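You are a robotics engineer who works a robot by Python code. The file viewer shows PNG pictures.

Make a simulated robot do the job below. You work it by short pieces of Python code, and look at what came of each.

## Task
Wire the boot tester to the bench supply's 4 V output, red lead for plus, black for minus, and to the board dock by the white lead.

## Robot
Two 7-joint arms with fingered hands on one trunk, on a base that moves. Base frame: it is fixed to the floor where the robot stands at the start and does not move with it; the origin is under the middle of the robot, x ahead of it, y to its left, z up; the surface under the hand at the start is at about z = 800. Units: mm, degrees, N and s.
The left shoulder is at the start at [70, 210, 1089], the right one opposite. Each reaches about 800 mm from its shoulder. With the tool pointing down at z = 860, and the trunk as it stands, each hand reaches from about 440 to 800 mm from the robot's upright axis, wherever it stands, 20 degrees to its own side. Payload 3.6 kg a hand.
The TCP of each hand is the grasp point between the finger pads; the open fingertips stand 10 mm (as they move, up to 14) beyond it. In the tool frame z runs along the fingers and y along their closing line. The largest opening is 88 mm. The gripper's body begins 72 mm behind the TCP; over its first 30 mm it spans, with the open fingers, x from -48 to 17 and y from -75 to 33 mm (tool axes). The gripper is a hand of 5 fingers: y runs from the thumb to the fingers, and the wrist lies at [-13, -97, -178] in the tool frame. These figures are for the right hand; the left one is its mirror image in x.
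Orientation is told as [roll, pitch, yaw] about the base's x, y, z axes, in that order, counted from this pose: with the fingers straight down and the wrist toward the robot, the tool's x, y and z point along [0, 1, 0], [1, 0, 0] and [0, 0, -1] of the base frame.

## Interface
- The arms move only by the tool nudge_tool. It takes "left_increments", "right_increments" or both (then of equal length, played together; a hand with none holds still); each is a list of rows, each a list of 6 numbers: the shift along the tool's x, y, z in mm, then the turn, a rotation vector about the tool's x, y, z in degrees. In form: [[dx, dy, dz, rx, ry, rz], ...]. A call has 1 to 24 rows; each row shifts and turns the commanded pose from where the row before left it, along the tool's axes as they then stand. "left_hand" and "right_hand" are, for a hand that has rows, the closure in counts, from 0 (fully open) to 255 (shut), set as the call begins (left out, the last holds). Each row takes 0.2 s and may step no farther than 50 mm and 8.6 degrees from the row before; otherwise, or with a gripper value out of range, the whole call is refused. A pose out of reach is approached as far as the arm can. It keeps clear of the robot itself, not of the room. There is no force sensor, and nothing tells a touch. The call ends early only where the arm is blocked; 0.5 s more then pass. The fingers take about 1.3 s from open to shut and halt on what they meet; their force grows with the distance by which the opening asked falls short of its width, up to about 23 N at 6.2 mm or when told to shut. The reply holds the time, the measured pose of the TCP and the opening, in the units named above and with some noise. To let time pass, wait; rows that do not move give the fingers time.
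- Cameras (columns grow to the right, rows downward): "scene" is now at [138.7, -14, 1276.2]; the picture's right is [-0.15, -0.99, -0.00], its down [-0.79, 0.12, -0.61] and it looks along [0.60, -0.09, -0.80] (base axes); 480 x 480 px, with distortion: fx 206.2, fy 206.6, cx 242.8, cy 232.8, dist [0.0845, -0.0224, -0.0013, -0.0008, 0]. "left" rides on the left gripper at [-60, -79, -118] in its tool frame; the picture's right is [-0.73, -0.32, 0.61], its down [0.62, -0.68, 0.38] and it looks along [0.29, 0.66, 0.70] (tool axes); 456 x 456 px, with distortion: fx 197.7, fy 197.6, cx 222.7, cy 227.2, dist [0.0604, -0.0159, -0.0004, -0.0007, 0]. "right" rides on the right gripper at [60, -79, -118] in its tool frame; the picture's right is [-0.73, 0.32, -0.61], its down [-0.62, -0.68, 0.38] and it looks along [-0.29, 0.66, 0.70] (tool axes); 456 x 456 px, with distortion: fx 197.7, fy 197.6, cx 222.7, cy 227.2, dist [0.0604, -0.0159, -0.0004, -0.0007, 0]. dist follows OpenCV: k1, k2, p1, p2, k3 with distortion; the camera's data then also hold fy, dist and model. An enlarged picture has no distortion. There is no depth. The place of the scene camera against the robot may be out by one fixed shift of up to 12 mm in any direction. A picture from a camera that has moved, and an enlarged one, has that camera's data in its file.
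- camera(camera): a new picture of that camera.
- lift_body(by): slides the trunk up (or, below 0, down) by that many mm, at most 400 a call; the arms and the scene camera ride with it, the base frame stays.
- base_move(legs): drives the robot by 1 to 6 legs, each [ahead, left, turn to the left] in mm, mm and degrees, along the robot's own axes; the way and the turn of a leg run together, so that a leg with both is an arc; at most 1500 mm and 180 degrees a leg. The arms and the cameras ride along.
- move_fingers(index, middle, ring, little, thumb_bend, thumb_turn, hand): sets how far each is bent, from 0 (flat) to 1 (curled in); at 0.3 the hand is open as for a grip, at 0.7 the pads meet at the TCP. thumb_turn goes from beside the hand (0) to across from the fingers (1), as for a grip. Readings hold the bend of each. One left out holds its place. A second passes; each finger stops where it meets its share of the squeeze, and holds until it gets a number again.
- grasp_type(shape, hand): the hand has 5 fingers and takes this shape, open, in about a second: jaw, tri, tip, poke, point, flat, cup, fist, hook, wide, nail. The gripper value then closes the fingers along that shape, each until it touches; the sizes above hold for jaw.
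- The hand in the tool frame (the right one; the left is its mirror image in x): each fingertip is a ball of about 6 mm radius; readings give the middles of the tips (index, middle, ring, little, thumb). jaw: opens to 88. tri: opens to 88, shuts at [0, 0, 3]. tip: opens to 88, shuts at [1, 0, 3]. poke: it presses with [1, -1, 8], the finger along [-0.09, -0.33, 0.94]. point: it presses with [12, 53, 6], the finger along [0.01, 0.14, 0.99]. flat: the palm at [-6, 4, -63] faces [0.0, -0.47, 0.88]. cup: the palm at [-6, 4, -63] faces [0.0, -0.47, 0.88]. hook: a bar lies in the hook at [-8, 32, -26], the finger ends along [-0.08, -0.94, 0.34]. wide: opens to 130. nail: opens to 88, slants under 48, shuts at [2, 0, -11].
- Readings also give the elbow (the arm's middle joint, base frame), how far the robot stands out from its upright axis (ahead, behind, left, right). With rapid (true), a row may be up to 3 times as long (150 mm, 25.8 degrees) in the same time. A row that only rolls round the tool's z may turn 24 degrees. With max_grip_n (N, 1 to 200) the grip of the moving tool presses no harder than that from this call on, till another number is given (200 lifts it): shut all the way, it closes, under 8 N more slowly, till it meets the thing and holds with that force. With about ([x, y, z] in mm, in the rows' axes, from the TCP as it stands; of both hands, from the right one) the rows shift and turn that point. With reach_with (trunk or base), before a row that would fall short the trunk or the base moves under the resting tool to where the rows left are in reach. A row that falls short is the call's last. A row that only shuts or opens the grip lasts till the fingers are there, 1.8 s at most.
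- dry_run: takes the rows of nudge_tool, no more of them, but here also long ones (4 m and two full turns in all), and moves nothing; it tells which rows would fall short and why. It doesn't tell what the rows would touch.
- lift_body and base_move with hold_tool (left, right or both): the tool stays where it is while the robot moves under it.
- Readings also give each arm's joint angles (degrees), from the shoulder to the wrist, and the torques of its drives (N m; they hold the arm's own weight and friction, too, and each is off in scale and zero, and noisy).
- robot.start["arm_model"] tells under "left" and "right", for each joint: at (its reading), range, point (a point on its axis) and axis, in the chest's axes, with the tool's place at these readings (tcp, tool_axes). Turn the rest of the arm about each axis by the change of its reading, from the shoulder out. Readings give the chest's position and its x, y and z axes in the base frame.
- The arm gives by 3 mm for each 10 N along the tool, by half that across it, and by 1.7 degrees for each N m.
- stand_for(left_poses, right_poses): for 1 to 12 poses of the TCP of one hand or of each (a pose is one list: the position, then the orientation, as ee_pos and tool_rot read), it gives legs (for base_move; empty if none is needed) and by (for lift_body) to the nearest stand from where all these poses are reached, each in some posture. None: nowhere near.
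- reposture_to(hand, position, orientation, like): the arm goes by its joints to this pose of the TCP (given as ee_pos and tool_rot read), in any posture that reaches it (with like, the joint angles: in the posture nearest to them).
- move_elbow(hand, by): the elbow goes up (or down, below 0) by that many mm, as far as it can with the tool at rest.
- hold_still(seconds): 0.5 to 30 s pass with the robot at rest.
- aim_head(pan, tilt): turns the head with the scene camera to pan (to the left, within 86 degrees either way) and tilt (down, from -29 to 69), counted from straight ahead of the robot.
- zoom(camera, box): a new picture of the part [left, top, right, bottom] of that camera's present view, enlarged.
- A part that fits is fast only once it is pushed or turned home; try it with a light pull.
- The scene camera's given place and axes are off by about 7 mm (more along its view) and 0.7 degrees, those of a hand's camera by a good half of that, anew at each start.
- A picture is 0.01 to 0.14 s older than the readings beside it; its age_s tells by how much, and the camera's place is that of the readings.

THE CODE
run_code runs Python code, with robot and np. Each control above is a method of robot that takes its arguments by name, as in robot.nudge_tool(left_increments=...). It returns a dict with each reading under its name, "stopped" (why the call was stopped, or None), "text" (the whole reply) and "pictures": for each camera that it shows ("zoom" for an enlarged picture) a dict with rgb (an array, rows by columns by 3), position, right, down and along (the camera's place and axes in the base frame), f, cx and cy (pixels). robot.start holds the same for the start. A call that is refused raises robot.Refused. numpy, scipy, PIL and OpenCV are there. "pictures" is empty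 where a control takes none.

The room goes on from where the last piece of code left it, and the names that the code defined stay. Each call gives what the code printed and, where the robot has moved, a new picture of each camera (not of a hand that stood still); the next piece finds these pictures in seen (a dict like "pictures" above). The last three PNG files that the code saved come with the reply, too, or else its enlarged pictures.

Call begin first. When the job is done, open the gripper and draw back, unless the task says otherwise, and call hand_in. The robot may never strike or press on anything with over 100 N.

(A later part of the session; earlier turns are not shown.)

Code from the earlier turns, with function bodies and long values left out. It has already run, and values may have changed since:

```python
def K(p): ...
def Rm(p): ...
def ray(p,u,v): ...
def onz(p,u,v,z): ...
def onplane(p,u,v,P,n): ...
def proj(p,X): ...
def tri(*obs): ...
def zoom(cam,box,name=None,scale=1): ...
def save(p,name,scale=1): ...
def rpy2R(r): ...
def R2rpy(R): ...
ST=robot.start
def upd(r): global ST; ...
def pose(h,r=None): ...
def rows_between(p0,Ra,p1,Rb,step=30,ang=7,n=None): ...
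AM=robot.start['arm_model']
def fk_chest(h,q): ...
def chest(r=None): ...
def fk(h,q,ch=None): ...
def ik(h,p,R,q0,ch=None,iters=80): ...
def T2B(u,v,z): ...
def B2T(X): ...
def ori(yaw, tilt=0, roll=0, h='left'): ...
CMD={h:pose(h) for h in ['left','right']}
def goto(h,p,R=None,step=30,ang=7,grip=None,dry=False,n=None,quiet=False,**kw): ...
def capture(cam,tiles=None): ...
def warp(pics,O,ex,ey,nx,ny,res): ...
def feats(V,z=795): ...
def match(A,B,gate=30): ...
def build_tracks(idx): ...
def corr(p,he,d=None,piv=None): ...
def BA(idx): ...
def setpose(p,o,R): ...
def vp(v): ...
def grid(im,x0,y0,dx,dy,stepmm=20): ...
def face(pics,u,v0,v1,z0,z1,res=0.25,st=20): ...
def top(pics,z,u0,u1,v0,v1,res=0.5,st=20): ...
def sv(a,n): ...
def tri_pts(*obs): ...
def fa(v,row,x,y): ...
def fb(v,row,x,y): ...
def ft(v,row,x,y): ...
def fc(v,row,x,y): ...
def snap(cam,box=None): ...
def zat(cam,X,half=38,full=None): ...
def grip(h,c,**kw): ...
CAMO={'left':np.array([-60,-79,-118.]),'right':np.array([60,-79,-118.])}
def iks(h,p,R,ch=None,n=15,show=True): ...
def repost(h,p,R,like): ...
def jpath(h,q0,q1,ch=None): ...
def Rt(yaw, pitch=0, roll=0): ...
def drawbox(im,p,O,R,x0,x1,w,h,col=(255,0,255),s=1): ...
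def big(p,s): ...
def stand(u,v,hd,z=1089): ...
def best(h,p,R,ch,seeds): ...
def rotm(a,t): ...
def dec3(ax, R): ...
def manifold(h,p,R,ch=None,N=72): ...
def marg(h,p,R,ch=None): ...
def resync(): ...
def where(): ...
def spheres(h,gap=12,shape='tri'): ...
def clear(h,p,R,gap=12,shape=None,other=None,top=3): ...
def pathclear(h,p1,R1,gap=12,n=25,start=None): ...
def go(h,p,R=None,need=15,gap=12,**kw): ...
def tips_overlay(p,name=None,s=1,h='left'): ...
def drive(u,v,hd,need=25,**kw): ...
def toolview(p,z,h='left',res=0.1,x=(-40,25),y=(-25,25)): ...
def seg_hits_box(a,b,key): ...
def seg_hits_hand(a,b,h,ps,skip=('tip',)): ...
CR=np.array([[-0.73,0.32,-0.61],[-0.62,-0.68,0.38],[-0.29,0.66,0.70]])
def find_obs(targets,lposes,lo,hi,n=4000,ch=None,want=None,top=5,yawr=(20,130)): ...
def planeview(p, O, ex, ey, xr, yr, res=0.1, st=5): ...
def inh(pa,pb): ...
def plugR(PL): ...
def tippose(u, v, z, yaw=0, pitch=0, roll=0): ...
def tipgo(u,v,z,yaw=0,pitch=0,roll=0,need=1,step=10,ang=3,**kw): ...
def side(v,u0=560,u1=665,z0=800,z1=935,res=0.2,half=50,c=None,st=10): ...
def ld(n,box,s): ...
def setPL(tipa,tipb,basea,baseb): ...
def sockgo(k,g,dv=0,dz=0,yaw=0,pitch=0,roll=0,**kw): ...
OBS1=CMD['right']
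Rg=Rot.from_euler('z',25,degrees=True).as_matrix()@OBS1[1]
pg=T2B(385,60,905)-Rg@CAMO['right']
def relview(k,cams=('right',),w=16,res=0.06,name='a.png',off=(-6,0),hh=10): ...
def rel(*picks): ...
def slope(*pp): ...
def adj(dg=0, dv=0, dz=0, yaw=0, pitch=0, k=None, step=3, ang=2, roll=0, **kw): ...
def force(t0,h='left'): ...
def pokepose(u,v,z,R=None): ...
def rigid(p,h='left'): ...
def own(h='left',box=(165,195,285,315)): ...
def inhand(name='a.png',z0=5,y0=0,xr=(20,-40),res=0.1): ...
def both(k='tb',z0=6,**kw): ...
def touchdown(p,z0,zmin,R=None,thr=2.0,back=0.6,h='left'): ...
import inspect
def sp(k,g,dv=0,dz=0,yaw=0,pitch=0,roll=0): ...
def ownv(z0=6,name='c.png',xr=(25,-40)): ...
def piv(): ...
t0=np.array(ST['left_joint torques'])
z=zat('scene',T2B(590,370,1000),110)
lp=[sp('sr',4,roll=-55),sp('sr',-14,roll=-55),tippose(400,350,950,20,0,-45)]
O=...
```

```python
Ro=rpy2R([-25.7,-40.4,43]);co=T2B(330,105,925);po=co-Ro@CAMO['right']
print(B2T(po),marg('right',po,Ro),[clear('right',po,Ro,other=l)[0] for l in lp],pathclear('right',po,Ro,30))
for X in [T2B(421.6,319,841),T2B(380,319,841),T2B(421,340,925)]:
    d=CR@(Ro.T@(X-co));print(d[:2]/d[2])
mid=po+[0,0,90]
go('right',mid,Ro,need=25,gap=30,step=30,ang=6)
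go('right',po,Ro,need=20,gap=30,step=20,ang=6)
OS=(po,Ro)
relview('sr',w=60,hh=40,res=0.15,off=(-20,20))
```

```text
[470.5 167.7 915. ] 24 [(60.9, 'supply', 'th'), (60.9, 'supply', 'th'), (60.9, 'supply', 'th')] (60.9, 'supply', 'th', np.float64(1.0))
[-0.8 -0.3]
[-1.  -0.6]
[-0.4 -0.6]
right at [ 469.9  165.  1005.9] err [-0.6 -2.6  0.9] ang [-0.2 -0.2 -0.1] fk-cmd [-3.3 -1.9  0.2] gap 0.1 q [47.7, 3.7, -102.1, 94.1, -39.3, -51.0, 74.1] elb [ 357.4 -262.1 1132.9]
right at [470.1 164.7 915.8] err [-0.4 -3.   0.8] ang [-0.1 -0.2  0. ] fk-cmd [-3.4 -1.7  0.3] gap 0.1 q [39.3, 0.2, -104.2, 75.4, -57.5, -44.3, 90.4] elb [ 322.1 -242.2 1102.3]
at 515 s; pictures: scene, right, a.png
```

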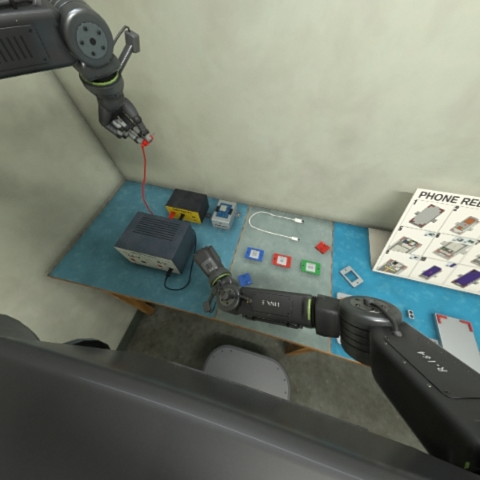

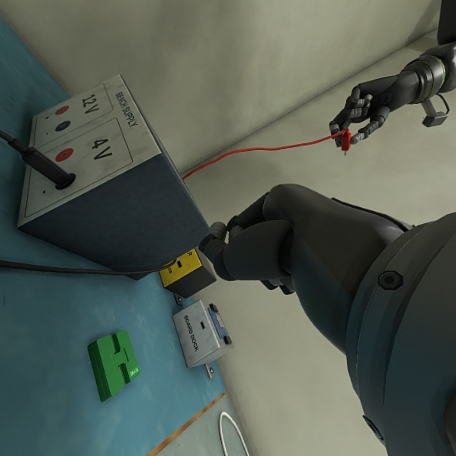

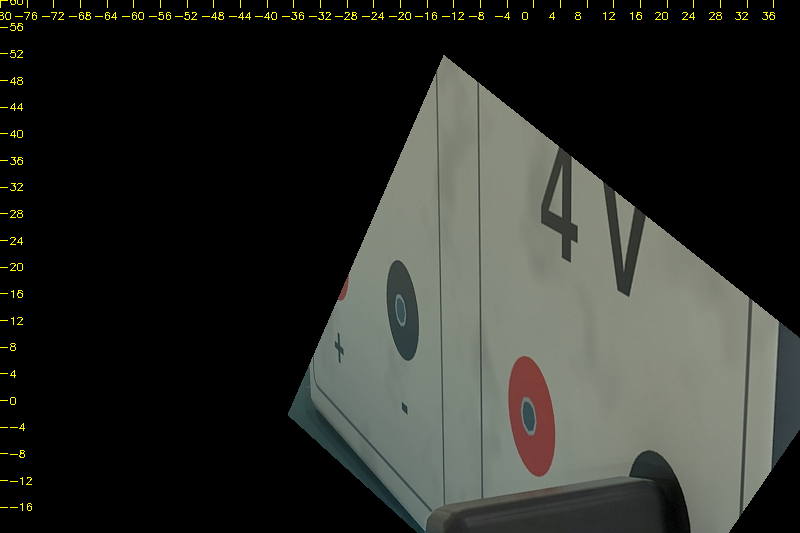

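```python
def pivpose(u,v,z,yaw,pitch,roll):
    X=B2T(T2B(u,v,z)+51*Rt(yaw,pitch,roll)[:,0]);return tippose(*X,yaw,pitch,roll)
ARC=[(520,308,1183,-5,-12,-30),(440,306,1145,5,-15,-40),(368,306,1075,15,-15,-50),(330,306,995,28,-15,-58),(322,312,935,35,-10,-62),(330,318,890,30,-5,-62),(346,320,860,15,0,-62),(360,321,845,0,0,-62)]
prev=CMD['left'];rows=[]
for a in ARC:
    p,R=pivpose(*a);m=manifold('left',p,R);print(a,B2T(p),int(m[1][0]),np.round(m[0][0]).tolist(),m[2][0],clear('left',p,R,10,other=CMD['right'])[:2])
    rows+=rows_between(prev[0],prev[1],p,R,n=3);prev=(p,R)
print(robot.dry_run(left_increments=rows)['text'][:500])
for rl in (-55,-62,-70):print(rl,clear('left',*sp('sr',-14,roll=rl),10,top=4),marg('left',*sp('sr',-14,roll=rl)))
```

```text
(520, 308, 1183, -5, -12, -30) [ 539.4  310.4 1192.4] 20 [-23.0, 127.0, 8.0, 108.0, 108.0, -57.0, 113.0] [ 235.1  397.1 1503.5] [(194.2, 'wall', 'cam'), (252.2, 'supply', 'tip')]
(440, 306, 1145, 5, -15, -40) [ 458.3  312.6 1154.6] 18 [4.0, 119.0, -22.0, 125.0, 101.0, -48.0, 121.0] [ 153.7  427.6 1483.5] [(212.9, 'supply', 'tip'), (213.8, 'other f', 'tip')]
(368, 306, 1075, 15, -15, -50) [ 385.   316.4 1083.7] 11 [132.0, 14.0, 132.0, 133.0, -87.0, -44.0, -31.0] [ 366.3  247.5 1523.5] [(146.5, 'supply', 'tip'), (172.9, 'other f', 'tip')]
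(330, 306, 995, 28, -15, -58) [ 344.2  320.4 1002.9] 14 [153.0, 58.0, 131.0, 129.0, -68.0, -16.0, -68.0] [ 218.5  426.7 1459.9] [(91.0, 'supply', 'tip'), (157.1, 'other f', 'tip')]
(322, 312, 935, 35, -10, -62) [334.8 328.6 940.8] 25 [57.0, 102.0, -118.0, 118.0, 79.0, -11.0, 133.0] [  95.2  459.8 1352.3] [(73.0, 'supply', 'tip'), (118.0, 'table', 'f')]
(330, 318, 890, 30, -5, -62) [344.6 333.6 894. ] 38 [25.0, 92.0, -90.0, 105.0, 124.0, -12.0, 90.0] [ 145.9  461.8 1323.2] [(63.3, 'supply', 'tip'), (71.6, 'table', 'f')]
(346, 320, 860, 15, 0, -62) [364.4 331.4 862.2] 50 [30.0, 82.0, -88.0, 90.0, -56.0, 31.0, -101.0] [ 174.7  453.4 1278.5] [(39.9, 'table', 'f'), (42.9, 'supply', 'tip')]
(360, 321, 845, 0, 0, -62) [380.7 327.2 847.2] 41 [49.0, 74.0, -106.0, 80.0, -52.0, 39.0, -115.0] [ 215.7  440.7 1261.3] [(18.2, 'supply', 'thb'), (24.9, 'table', 'f')]
left hand would fall short: row 5, 6, 7, 8, 9 (row 5: joint 3, 6 at its end (1 is at the shoulder); short by 13.0 mm and 2.0 degrees; another posture of the arm reaches the last pose; with reach_with the robot looks for a place from which the rows are in reach)
left fingertips at the last pose, as now bent (base frame): [[488.0, 141.0, 838.0], [476.0, 147.0, 838.0], [484.0, 193.0, 877.0], [476.0, 200.0, 880.0], [480.0, 136.0, 855.0]]
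-55 [(-8.0, 'supply', 'thb'), (26.6, 'table', 'f'), (178.6, 'tester', 'cam'), (219.2, 'lwall', 'wrist')] 41
-62 [(-8.0, 'supply', 'thb'), (20.9, 'table', 'f'), (173.8, 'tester', 'cam'), (197.4, 'lwall', 'wrist')] 38
-70 [(-10.1, 'supply', 'flange'), (14.3, 'table', 'f'), (168.2, 'tester', 'cam'), (174.6, 'lwall', 'wrist')] 32
at 515 s; pictures: scene
```

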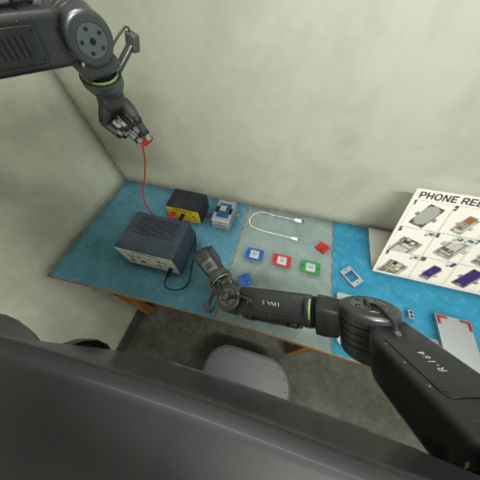

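```python
print(ST['trunk travel left (down, up)'],AM['left']['range'],ST['left_joint angles'])
def bmarg(p,R,ch=None):
    r=manifold('left',p,R,ch)
    if r is None:return -99,None
    Q,M,E=r;k=np.where((Q[:,2]<-60)&(Q[:,0]>15)&(Q[:,5]<0)&(Q[:,4]>0))[0]
    return (int(M[k[0]]),np.round(Q[k[0]]).tolist()) if len(k) else (-99,None)
for P in [(520,308,1183),(440,306,1145),(440,306,1110),(380,306,1075),(380,306,1040),(340,306,995),(326,312,935)]:
    out=[]
    for yw in (-20,0,15,30):
        for pt in (-45,-30,-15,0):
            for rl in (-30,-45,-60):
                m,q=bmarg(*pivpose(*P,yw,pt,rl));out.append((m,yw,pt,rl,q))
    out.sort(key=lambda a:-a[0]);print(P);[print('   ',o) for o in out[:4]];print('    yaw>=15',[o[:4] for o in out if o[1]>=15][:5])
```

```text
[-880.0, 60.0] [[-66.0, 170.0], [-23.0, 147.0], [-147.0, 147.0], [2.0, 144.0], [-164.0, 164.0], [-81.0, 81.0], [-172.0, 172.0]] [125.4, 60.8, -126.2, 93.7, 92.1, -81.2, 109.7]
(520, 308, 1183)
    (32, -20, -45, -45, [91.0, 96.0, -92.0, 112.0, 104.0, -48.0, 76.0])
    (31, 0, -45, -60, [70.0, 99.0, -77.0, 113.0, 111.0, -39.0, 82.0])
    (26, 15, -30, -60, [82.0, 96.0, -82.0, 114.0, 97.0, -55.0, 115.0])
    (21, 15, -45, -60, [84.0, 102.0, -90.0, 122.0, 84.0, -38.0, 117.0])
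    yaw>=15 [(26, 15, -30, -60), (21, 15, -45, -60), (21, 30, -30, -60), (13, 15, -45, -45), (13, 30, -45, -60)]
(440, 306, 1145)
    (31, -20, -45, -60, [87.0, 105.0, -99.0, 112.0, 129.0, -50.0, 47.0])
    (24, 0, -30, -60, [93.0, 107.0, -99.0, 119.0, 106.0, -55.0, 89.0])
    (24, 15, -15, -60, [55.0, 105.0, -66.0, 119.0, 109.0, -56.0, 111.0])
    (22, -20, -30, -45, [68.0, 104.0, -75.0, 121.0, 101.0, -55.0, 82.0])
    yaw>=15 [(24, 15, -15, -60), (17, 30, -15, -60), (16, 15, -30, -60), (12, 30, 0, -60), (10, 15, -45, -60)]
(440, 306, 1110)
    (33, -20, -45, -60, [91.0, 103.0, -108.0, 110.0, 129.0, -46.0, 43.0])
    (27, -20, -30, -60, [55.0, 98.0, -72.0, 108.0, 123.0, -54.0, 58.0])
    (25, 0, -30, -60, [62.0, 105.0, -81.0, 118.0, 112.0, -41.0, 83.0])
    (25, 15, -15, -60, [53.0, 103.0, -70.0, 118.0, 106.0, -50.0, 110.0])
    yaw>=15 [(25, 15, -15, -60), (21, 30, 0, -60), (18, 15, -30, -60), (18, 30, -15, -60), (14, 15, -15, -45)]
(380, 306, 1075)
    (28, -20, -45, -60, [88.0, 112.0, -114.0, 116.0, 131.0, -42.0, 33.0])
    (28, -20, -30, -60, [41.0, 107.0, -73.0, 115.0, 131.0, -42.0, 46.0])
    (25, 15, 0, -60, [44.0, 104.0, -70.0, 117.0, 113.0, -56.0, 106.0])
    (24, 0, -15, -60, [79.0, 107.0, -100.0, 119.0, 106.0, -55.0, 89.0])
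    yaw>=15 [(25, 15, 0, -60), (21, 30, 0, -60), (18, 15, -15, -60), (17, 30, 0, -45), (12, 15, -30, -60)]
(380, 306, 1040)
    (31, -20, -30, -60, [74.0, 103.0, -104.0, 112.0, 121.0, -44.0, 50.0])
    (29, 15, 0, -60, [40.0, 101.0, -72.0, 114.0, 112.0, -51.0, 105.0])
    (27, 0, -15, -60, [64.0, 103.0, -94.0, 117.0, 108.0, -46.0, 86.0])
    (24, -20, -45, -60, [81.0, 107.0, -116.0, 112.0, 139.0, -36.0, 23.0])
    yaw>=15 [(29, 15, 0, -60), (24, 30, 0, -60), (21, 15, -15, -60), (19, 30, 0, -45), (17, 15, 0, -45)]
(340, 306, 995)
    (32, -20, -15, -60, [21.0, 99.0, -64.0, 112.0, 118.0, -42.0, 58.0])
    (31, -20, -30, -60, [65.0, 103.0, -108.0, 113.0, 127.0, -34.0, 38.0])
    (30, 0, 0, -60, [41.0, 98.0, -80.0, 112.0, 110.0, -50.0, 89.0])
    (28, 15, 0, -60, [50.0, 102.0, -92.0, 116.0, 108.0, -43.0, 101.0])
    yaw>=15 [(28, 15, 0, -60), (23, 30, 0, -60), (21, 15, -15, -60), (19, 15, 0, -45), (17, 15, -30, -60)]
(326, 312, 935)
    (39, -20, -15, -60, [23.0, 93.0, -73.0, 105.0, 118.0, -36.0, 52.0])
    (35, 15, 0, -60, [39.0, 95.0, -92.0, 108.0, 111.0, -33.0, 94.0])
    (34, 0, -15, -60, [46.0, 97.0, -101.0, 110.0, 116.0, -24.0, 69.0])
    (31, 30, 0, -60, [42.0, 98.0, -98.0, 113.0, 108.0, -24.0, 109.0])
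    yaw>=15 [(35, 15, 0, -60), (31, 30, 0, -60), (29, 15, -15, -60), (26, 15, 0, -45), (23, 30, 0, -45)]
at 515 s; pictures: none, as the robot has not moved
```

```python
ARC=[(545,308,1186,-5,-25,-55),(445,306,1143,5,-18,-60),(372,306,1072,12,-8,-60),(333,306,995,24,0,-60),(324,312,935,32,0,-60),(330,318,890,30,0,-60),(346,320,860,15,0,-60),(360,321,845,0,0,-60)]
prev=CMD['left'];rows=[]
for a in ARC:
    p,R=pivpose(*a);print(a,bmarg(p,R))
    rows+=rows_between(prev[0],prev[1],p,R,n=3);prev=(p,R)
print(robot.dry_run(left_increments=rows)['text'][:300])
for a in ARC[:3]:
    go('left',*pivpose(*a),need=30,step=12,ang=4)
ownv()
z=zat('scene',T2B(470,340,1000),110);save(z,'b.png',1.6)
```

```text
(545, 308, 1186, -5, -25, -55) (16, [125.0, 82.0, -126.0, 98.0, 110.0, -64.0, 91.0])
(445, 306, 1143, 5, -18, -60) (24, [52.0, 102.0, -63.0, 115.0, 112.0, -57.0, 98.0])
(372, 306, 1072, 12, -8, -60) (22, [37.0, 109.0, -69.0, 121.0, 114.0, -44.0, 99.0])
(333, 306, 995, 24, 0, -60) (24, [81.0, 108.0, -119.0, 119.0, 99.0, -46.0, 113.0])
(324, 312, 935, 32, 0, -60) (30, [42.0, 99.0, -99.0, 113.0, 107.0, -22.0, 112.0])
(330, 318, 890, 30, 0, -60) (-4, [146.0, 148.0, -151.0, 104.0, 64.0, -81.0, 101.0])
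(346, 320, 860, 15, 0, -60) (43, [38.0, 82.0, -96.0, 92.0, 120.0, -30.0, 84.0])
(360, 321, 845, 0, 0, -60) (41, [41.0, 75.0, -95.0, 82.0, 119.0, -39.0, 72.0])
every row is in reach
left fingertips at the last pose, as now bent (base frame): [[489.0, 141.0, 838.0], [476.0, 147.0, 838.0], [484.0, 192.0, 879.0], [476.0, 199.0, 882.0], [480.0, 135.0, 855.0]]
left at [ 564.   311.  1196.5] err [ 1.  -1.4 -0.9] ang [-0.1  0.2  0.1] fk-cmd [-1.8 -0.8  0.6] gap 7.6 q [120.3, 82.7, -120.2, 98.3, 108.9, -65.1, 91.7] elb [ 199.6  451.3 1364. ]
left at [ 464.7  311.7 1151.8] err [ 1.4 -2.1  0.1] ang [ 0.1 -0.1 -0.3] fk-cmd [-0.6 -1.9  2. ] gap 7.6 q [116.5, 102.4, -117.2, 115.8, 101.9, -69.6, 102.1] elb [ 108.   454.2 1316.8]
left at [ 391.3  314.7 1078.8] err [ 0.9 -1.6  1.5] ang [-0.   0.1  0. ] fk-cmd [-1.6 -0.2  0.4] gap 6.7 q [103.8, 111.1, -118.8, 121.4, 97.5, -65.6, 106.4] elb [  57.1  446.4 1312.2]
at 522 s; pictures: scene, left, c.png, b.png
```

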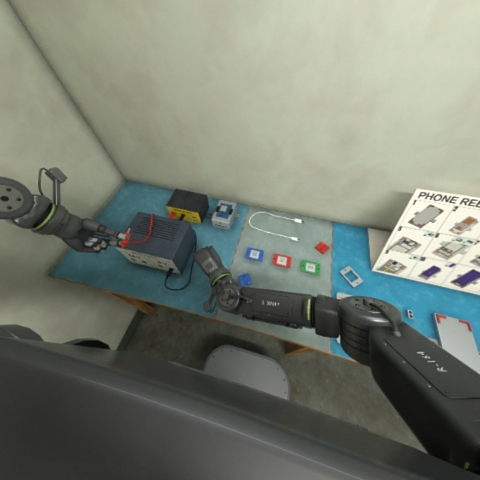

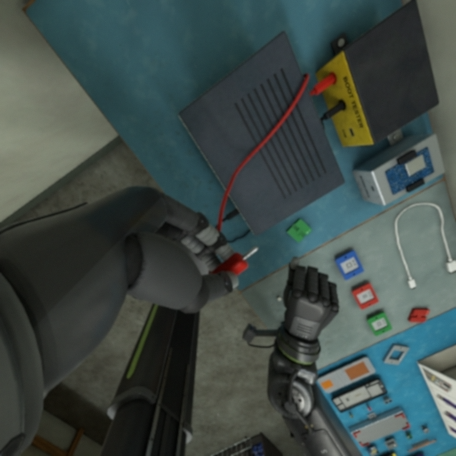

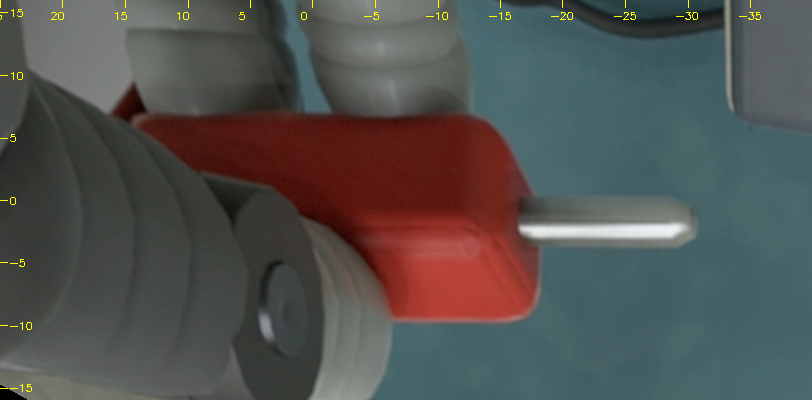

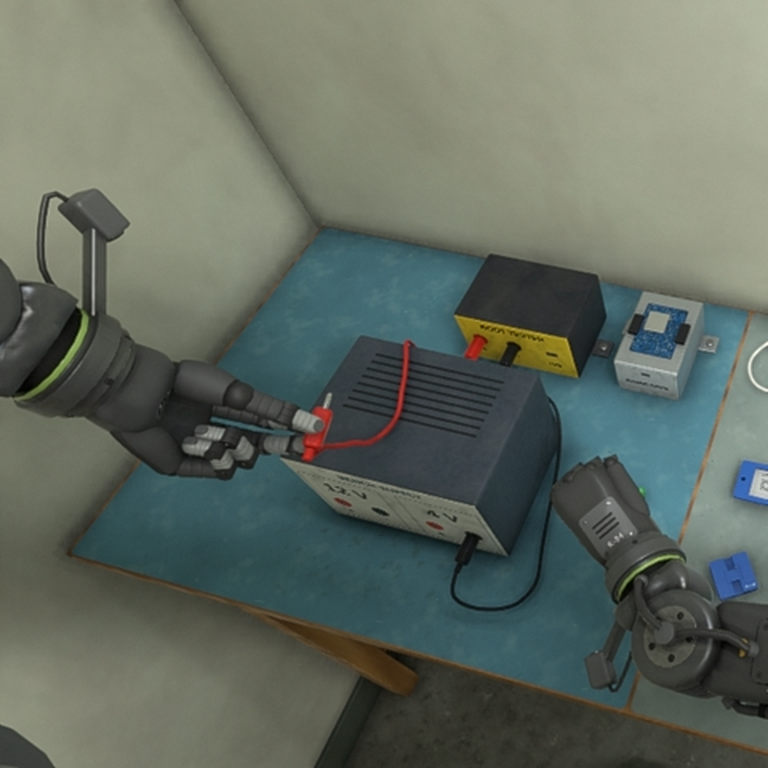

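```python
t0=np.array(ST['left_joint torques'])
go('left',*pivpose(*ARC[3]),need=30,step=10,ang=4)
def look3(X,hs=60,hr=90,name='b.png'):
    from PIL import Image
    a=zat('scene',X,hs)['rgb'];b=np.rot90(zat('right',X,hr)['rgb']);c=robot.camera(camera='left')['pictures']['left']['rgb']
    sv(np.hstack([np.array(Image.fromarray(np.ascontiguousarray(i)).resize((620,620),Image.LANCZOS)) for i in (a,b,c)]),name)
ownv();look3(T2B(400,330,960),70,110)
```

```text
left at [350.3 319.1 997.2] err [ 0.9 -0.9 -0.2] ang [ 0.1 -0.3 -0.1] fk-cmd [ 0.3 -0.2  2.6] gap 6.6 q [95.6, 111.2, -128.8, 119.1, 94.8, -51.8, 113.2] elb [  51.   444.8 1315.6]
at 524 s; pictures: scene, left, c.png, b.png
```

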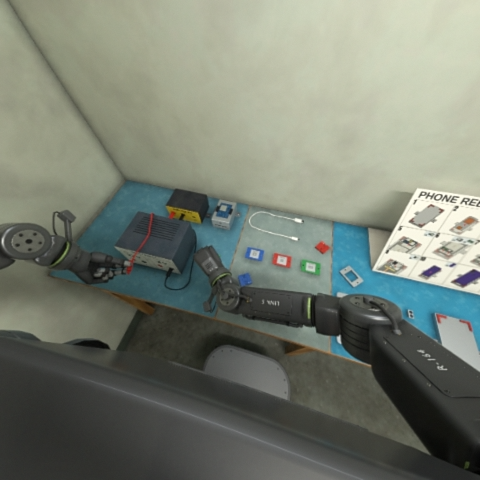

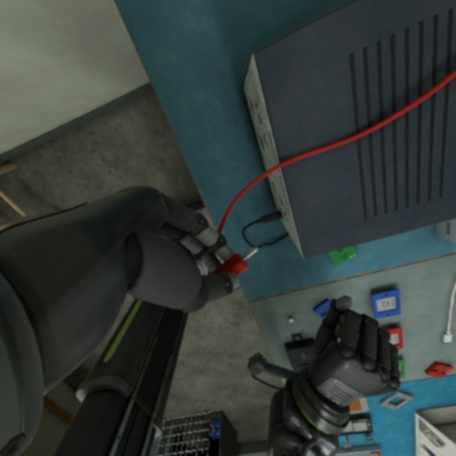

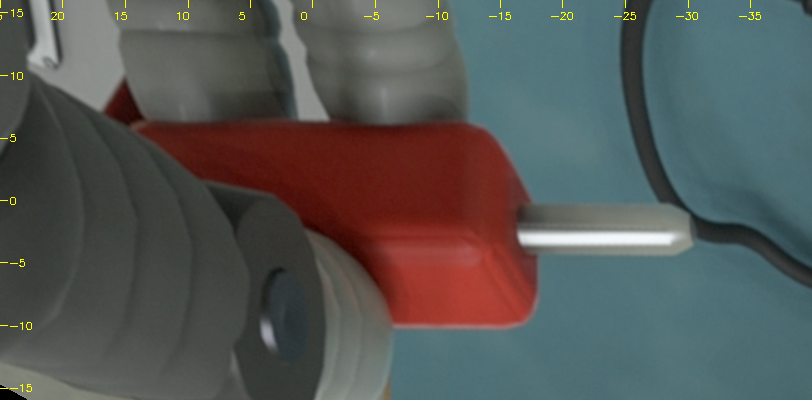

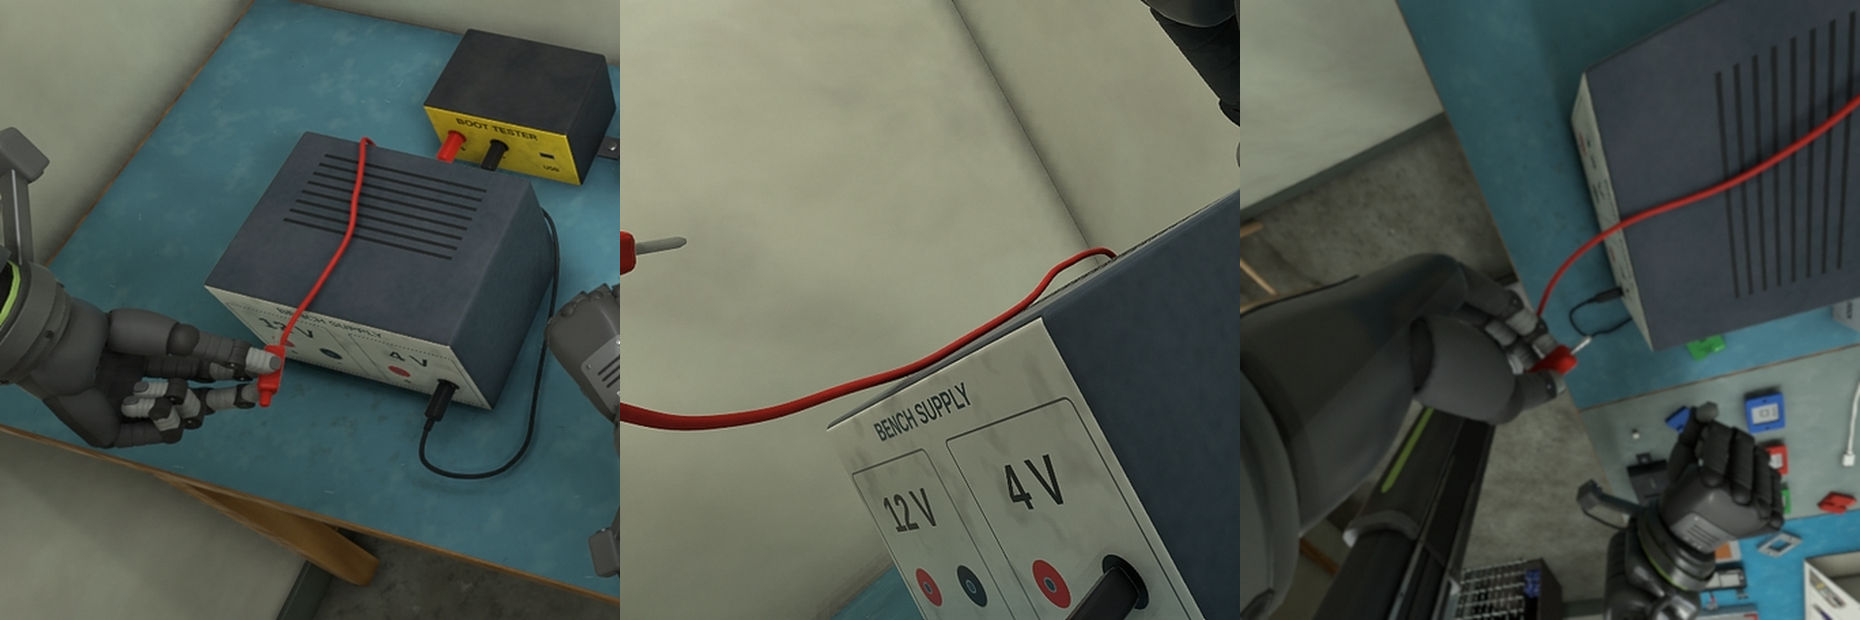

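```python
for a in [(322,295,985,38,0,-60),(316,295,960,45,0,-60),(314,300,930,45,0,-60),(322,305,895,45,0,-60)]:print(a,marg('left',*pivpose(*a)),bmarg(*pivpose(*a)))
go('left',*pivpose(324,296,985,38,0,-60),need=30,step=5,ang=3)
go('left',*pivpose(316,296,970,42,0,-60),need=30,step=4,ang=3)
ownv();look3(T2B(380,325,950),70,110)
```

```text
(322, 295, 985, 38, 0, -60) 19 (19, [30.0, 107.0, -86.0, 125.0, 98.0, -20.0, 130.0])
(316, 295, 960, 45, 0, -60) 19 (19, [24.0, 104.0, -87.0, 124.0, 80.0, -12.0, 151.0])
(314, 300, 930, 45, 0, -60) 25 (24, [50.0, 100.0, -112.0, 119.0, 80.0, -14.0, 147.0])
(322, 305, 895, 45, 0, -60) 32 (25, [36.0, 93.0, -102.0, 112.0, 83.0, -9.0, 146.0])
left at [337.3 313.8 986.6] err [ 0.8  0.2 -0.8] ang [-0.  -0.  -0.2] fk-cmd [-2.1 -0.2  2. ] gap 6.6 q [87.8, 113.5, -128.9, 124.4, 87.0, -40.6, 130.5] elb [  34.3  443.4 1330.8]
left at [326.2 314.  972.3] err [-1.1 -0.4 -0.1] ang [-0.  -0.  -0.5] fk-cmd [-1.5 -0.1  0.4] gap 6.6 q [80.3, 111.4, -128.4, 124.3, 84.0, -32.1, 136.0] elb [  43.3  448.4 1344.3]
at 528 s; pictures: scene, left, c.png, b.png
```

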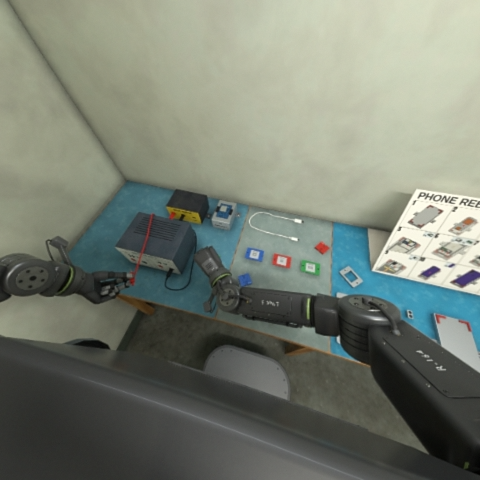

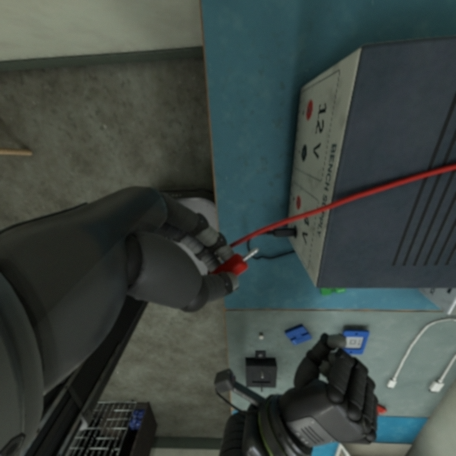

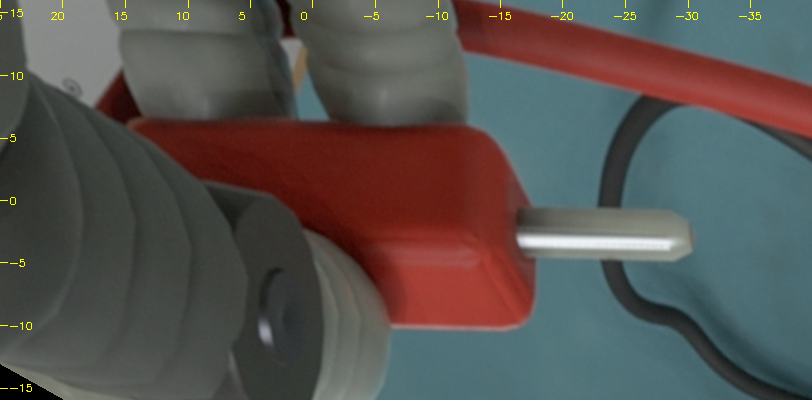

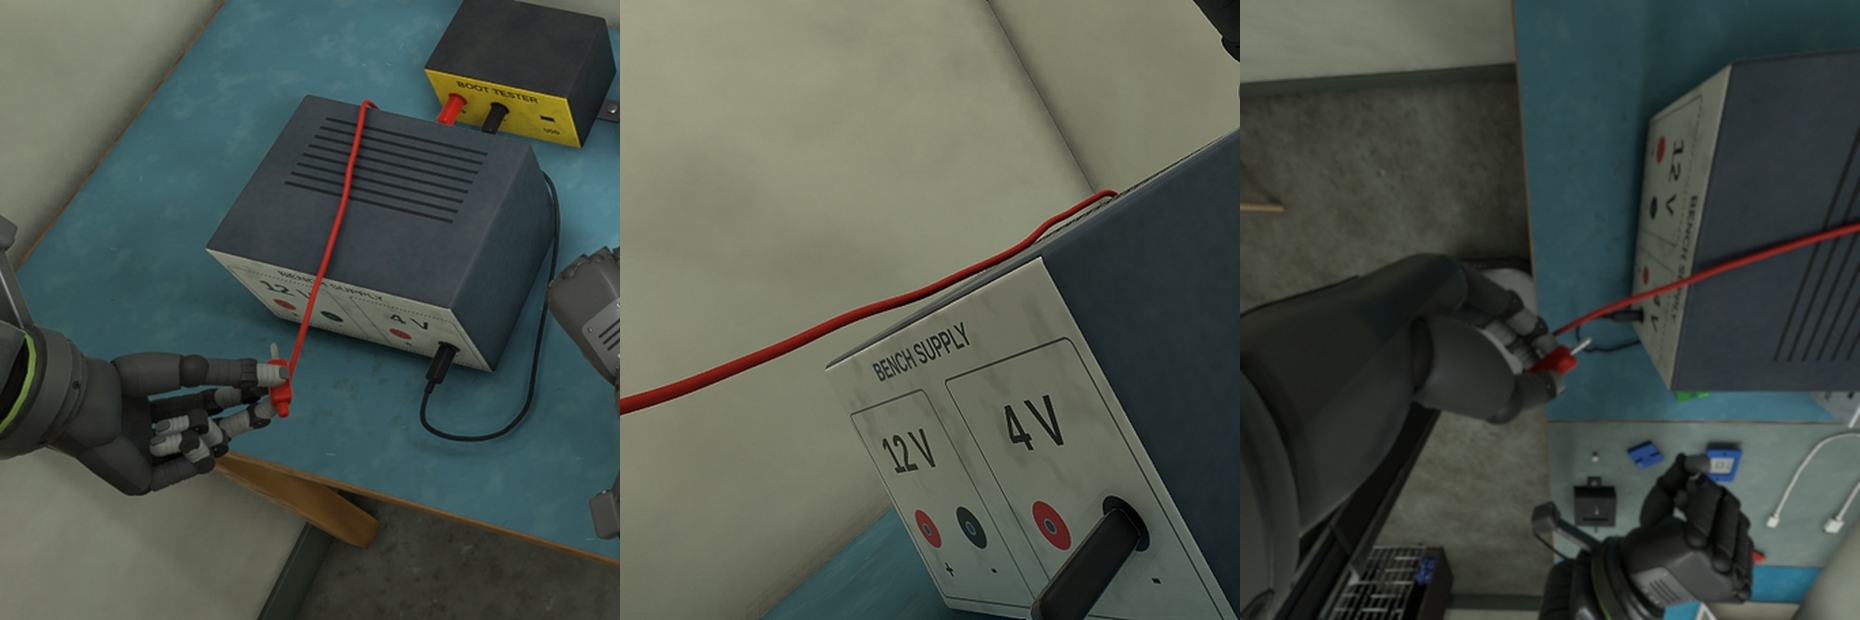

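```python
go('left',*pivpose(311,300,932,45,0,-60),need=30,step=6,ang=3)
a=ownv(name=None);look3(T2B(370,325,920),70,110,'a.png')
go('left',*pivpose(316,306,892,42,0,-60),need=30,step=6,ang=3)
b=ownv(name=None);look3(T2B(370,325,900),70,110,'b.png');sv(np.hstack([a,b]),'c.png')
```

```text
left at [322.2 319.2 934.6] err [0.9 0.2 0.2] ang [ 0.2  0.2 -0.5] fk-cmd [-0.4  0.1  0.4] gap 6.6 q [70.9, 103.3, -129.6, 119.2, 80.5, -19.0, 143.1] elb [  84.   457.2 1347.1]
left at [329.1 324.6 895.2] err [1.8 0.2 0.8] ang [ 0.1 -0.3 -0.4] fk-cmd [0.6 1.7 1.2] gap 6.4 q [68.6, 93.8, -133.8, 110.1, 93.0, -10.5, 131.2] elb [ 129.3  457.4 1328.7]
at 531 s; pictures: scene, left, a.png, b.png, c.png
```

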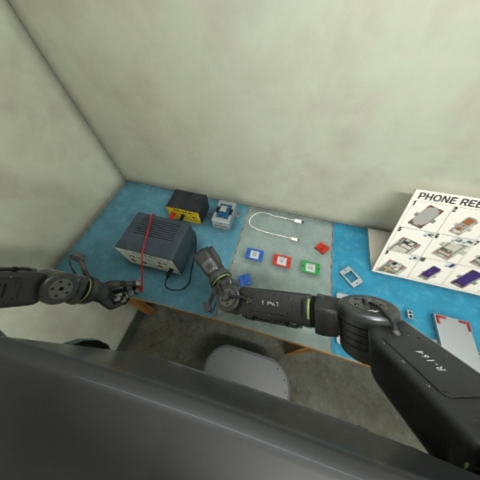

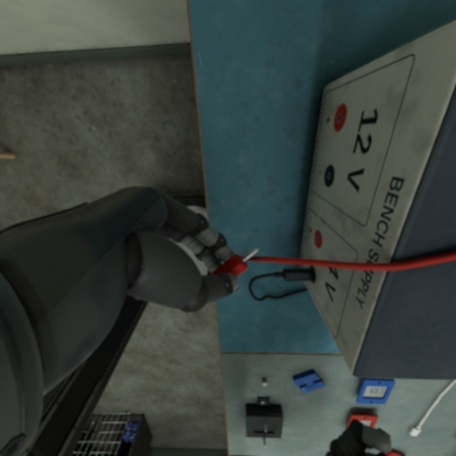

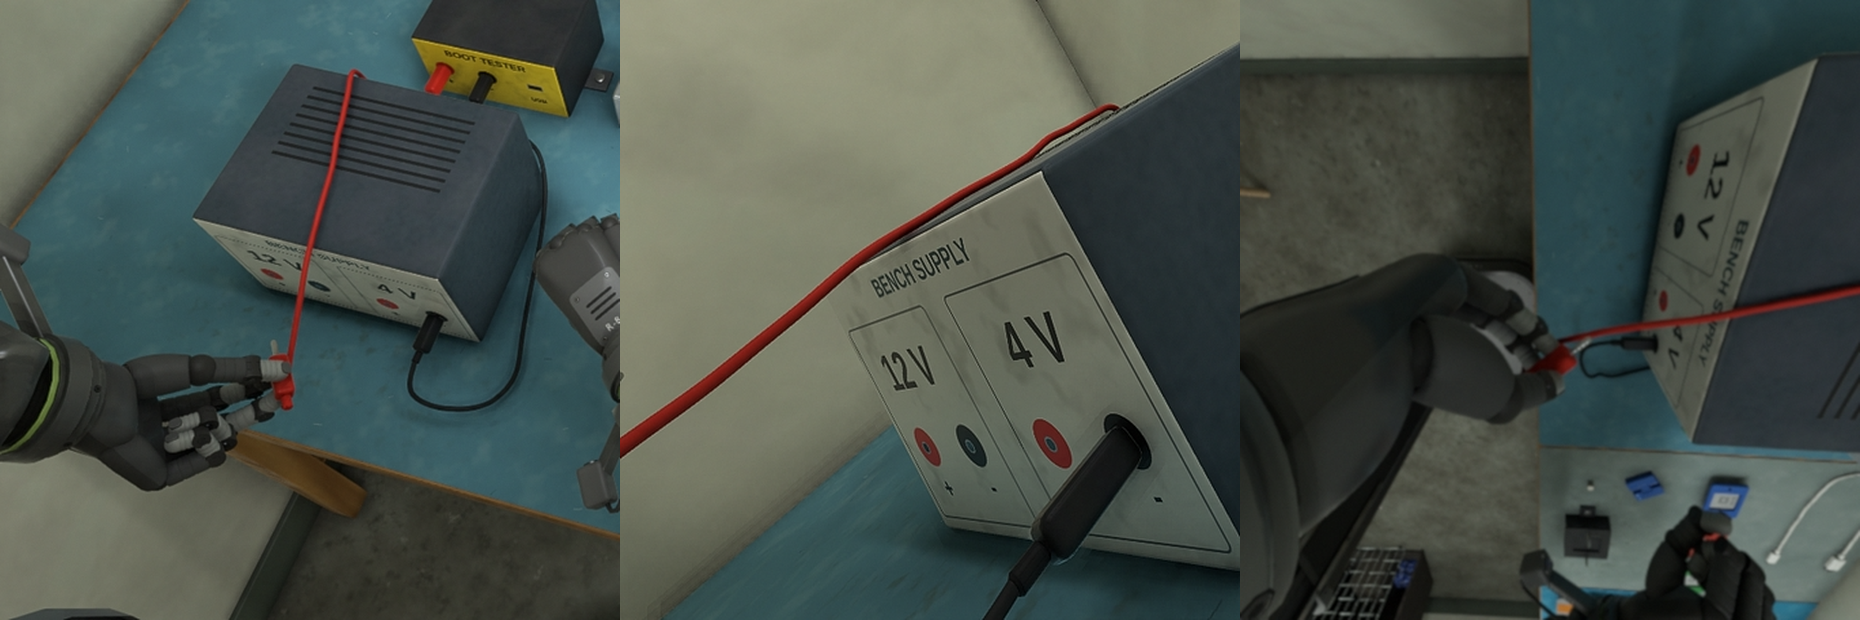

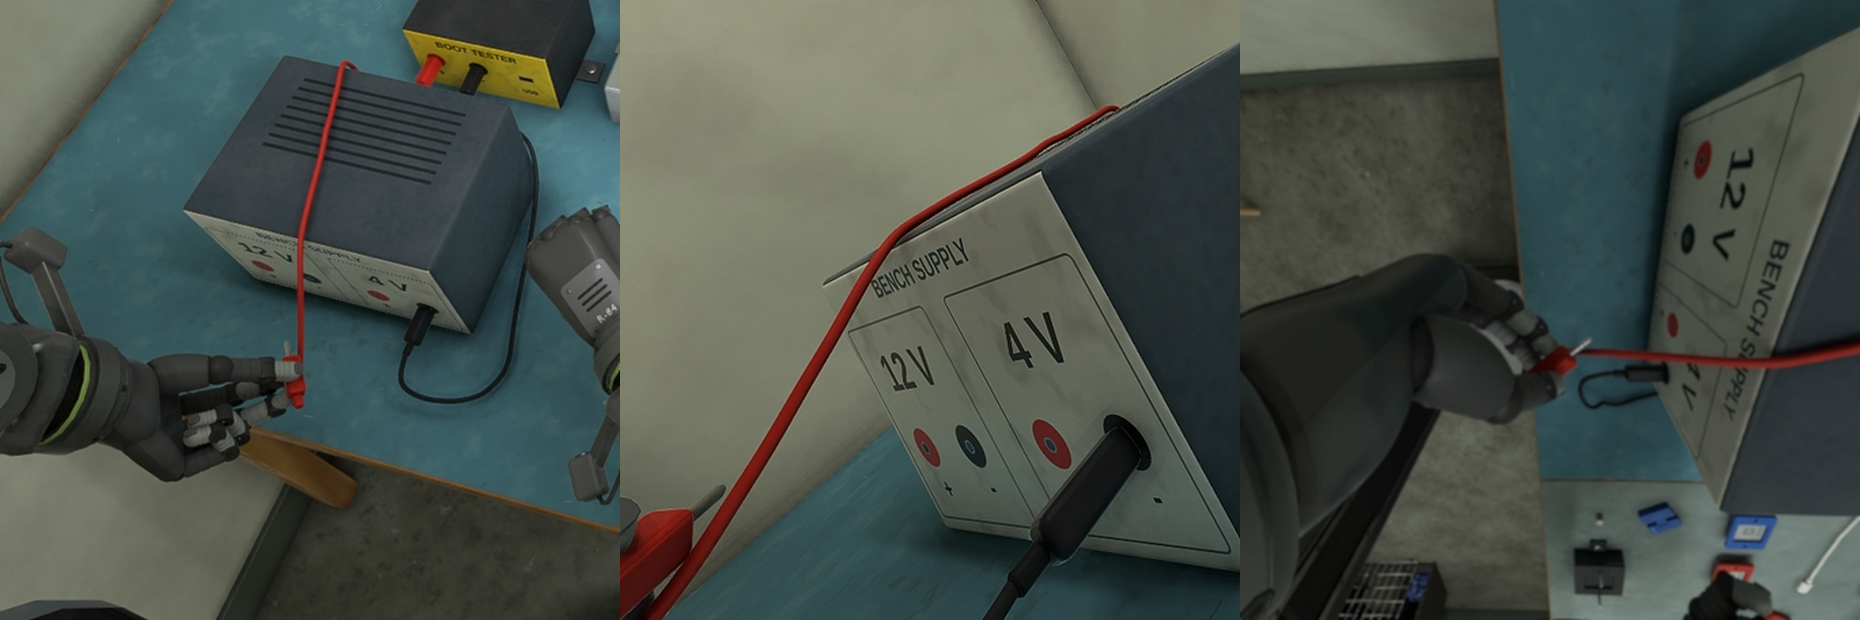

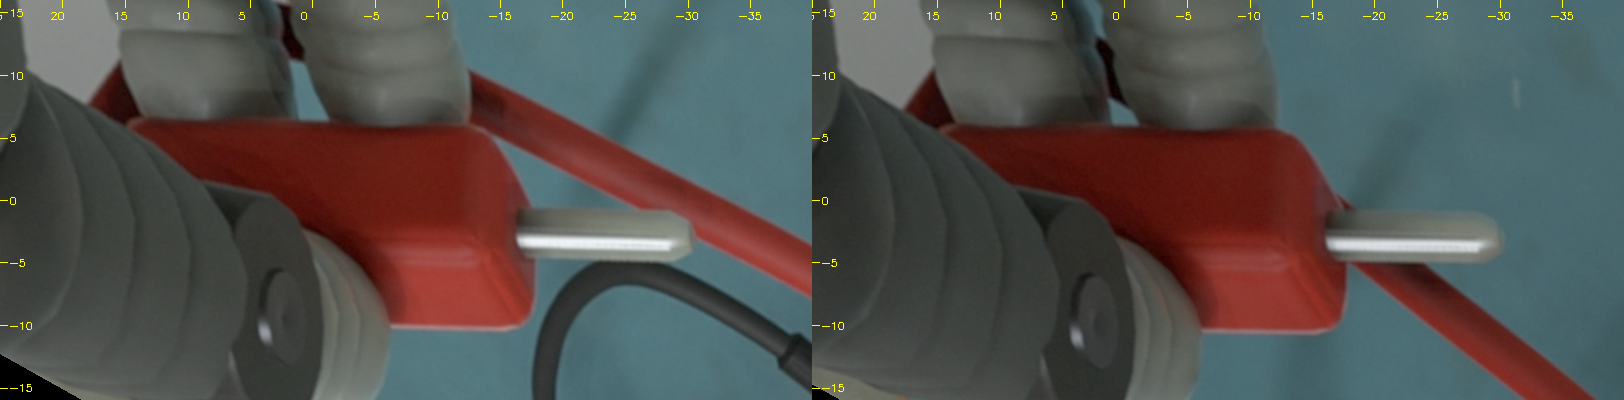

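```python
go('left',*pivpose(331,312,862,36,0,-60),need=20,step=6,ang=3)
a=ownv(name=None);look3(T2B(380,325,880),60,100,'a.png')
go('left',*pivpose(348,318,848,20,0,-60),need=15,step=5,ang=3)
b=ownv(name=None);look3(T2B(385,325,870),50,90,'b.png');sv(np.hstack([a,b]),'c.png')
```

```text
left at [346.3 329.2 866.3] err [2.2 0.  1.9] ang [ 0.4 -0.4 -0. ] fk-cmd [0.9 0.7 1. ] gap 6.1 q [63.9, 86.2, -130.9, 101.9, 120.1, -10.2, 102.8] elb [ 165.8  453.5 1306.6]
left at [365.3 331.  850.4] err [-0.   0.2 -0. ] ang [0.1 0.  0. ] fk-cmd [-1.7  1.1 -0.2] gap 4.0 q [58.7, 79.6, -122.9, 91.0, 132.0, -22.1, 79.6] elb [ 196.   448.6 1290.2]
at 537 s; pictures: scene, left, a.png, b.png, c.png
```

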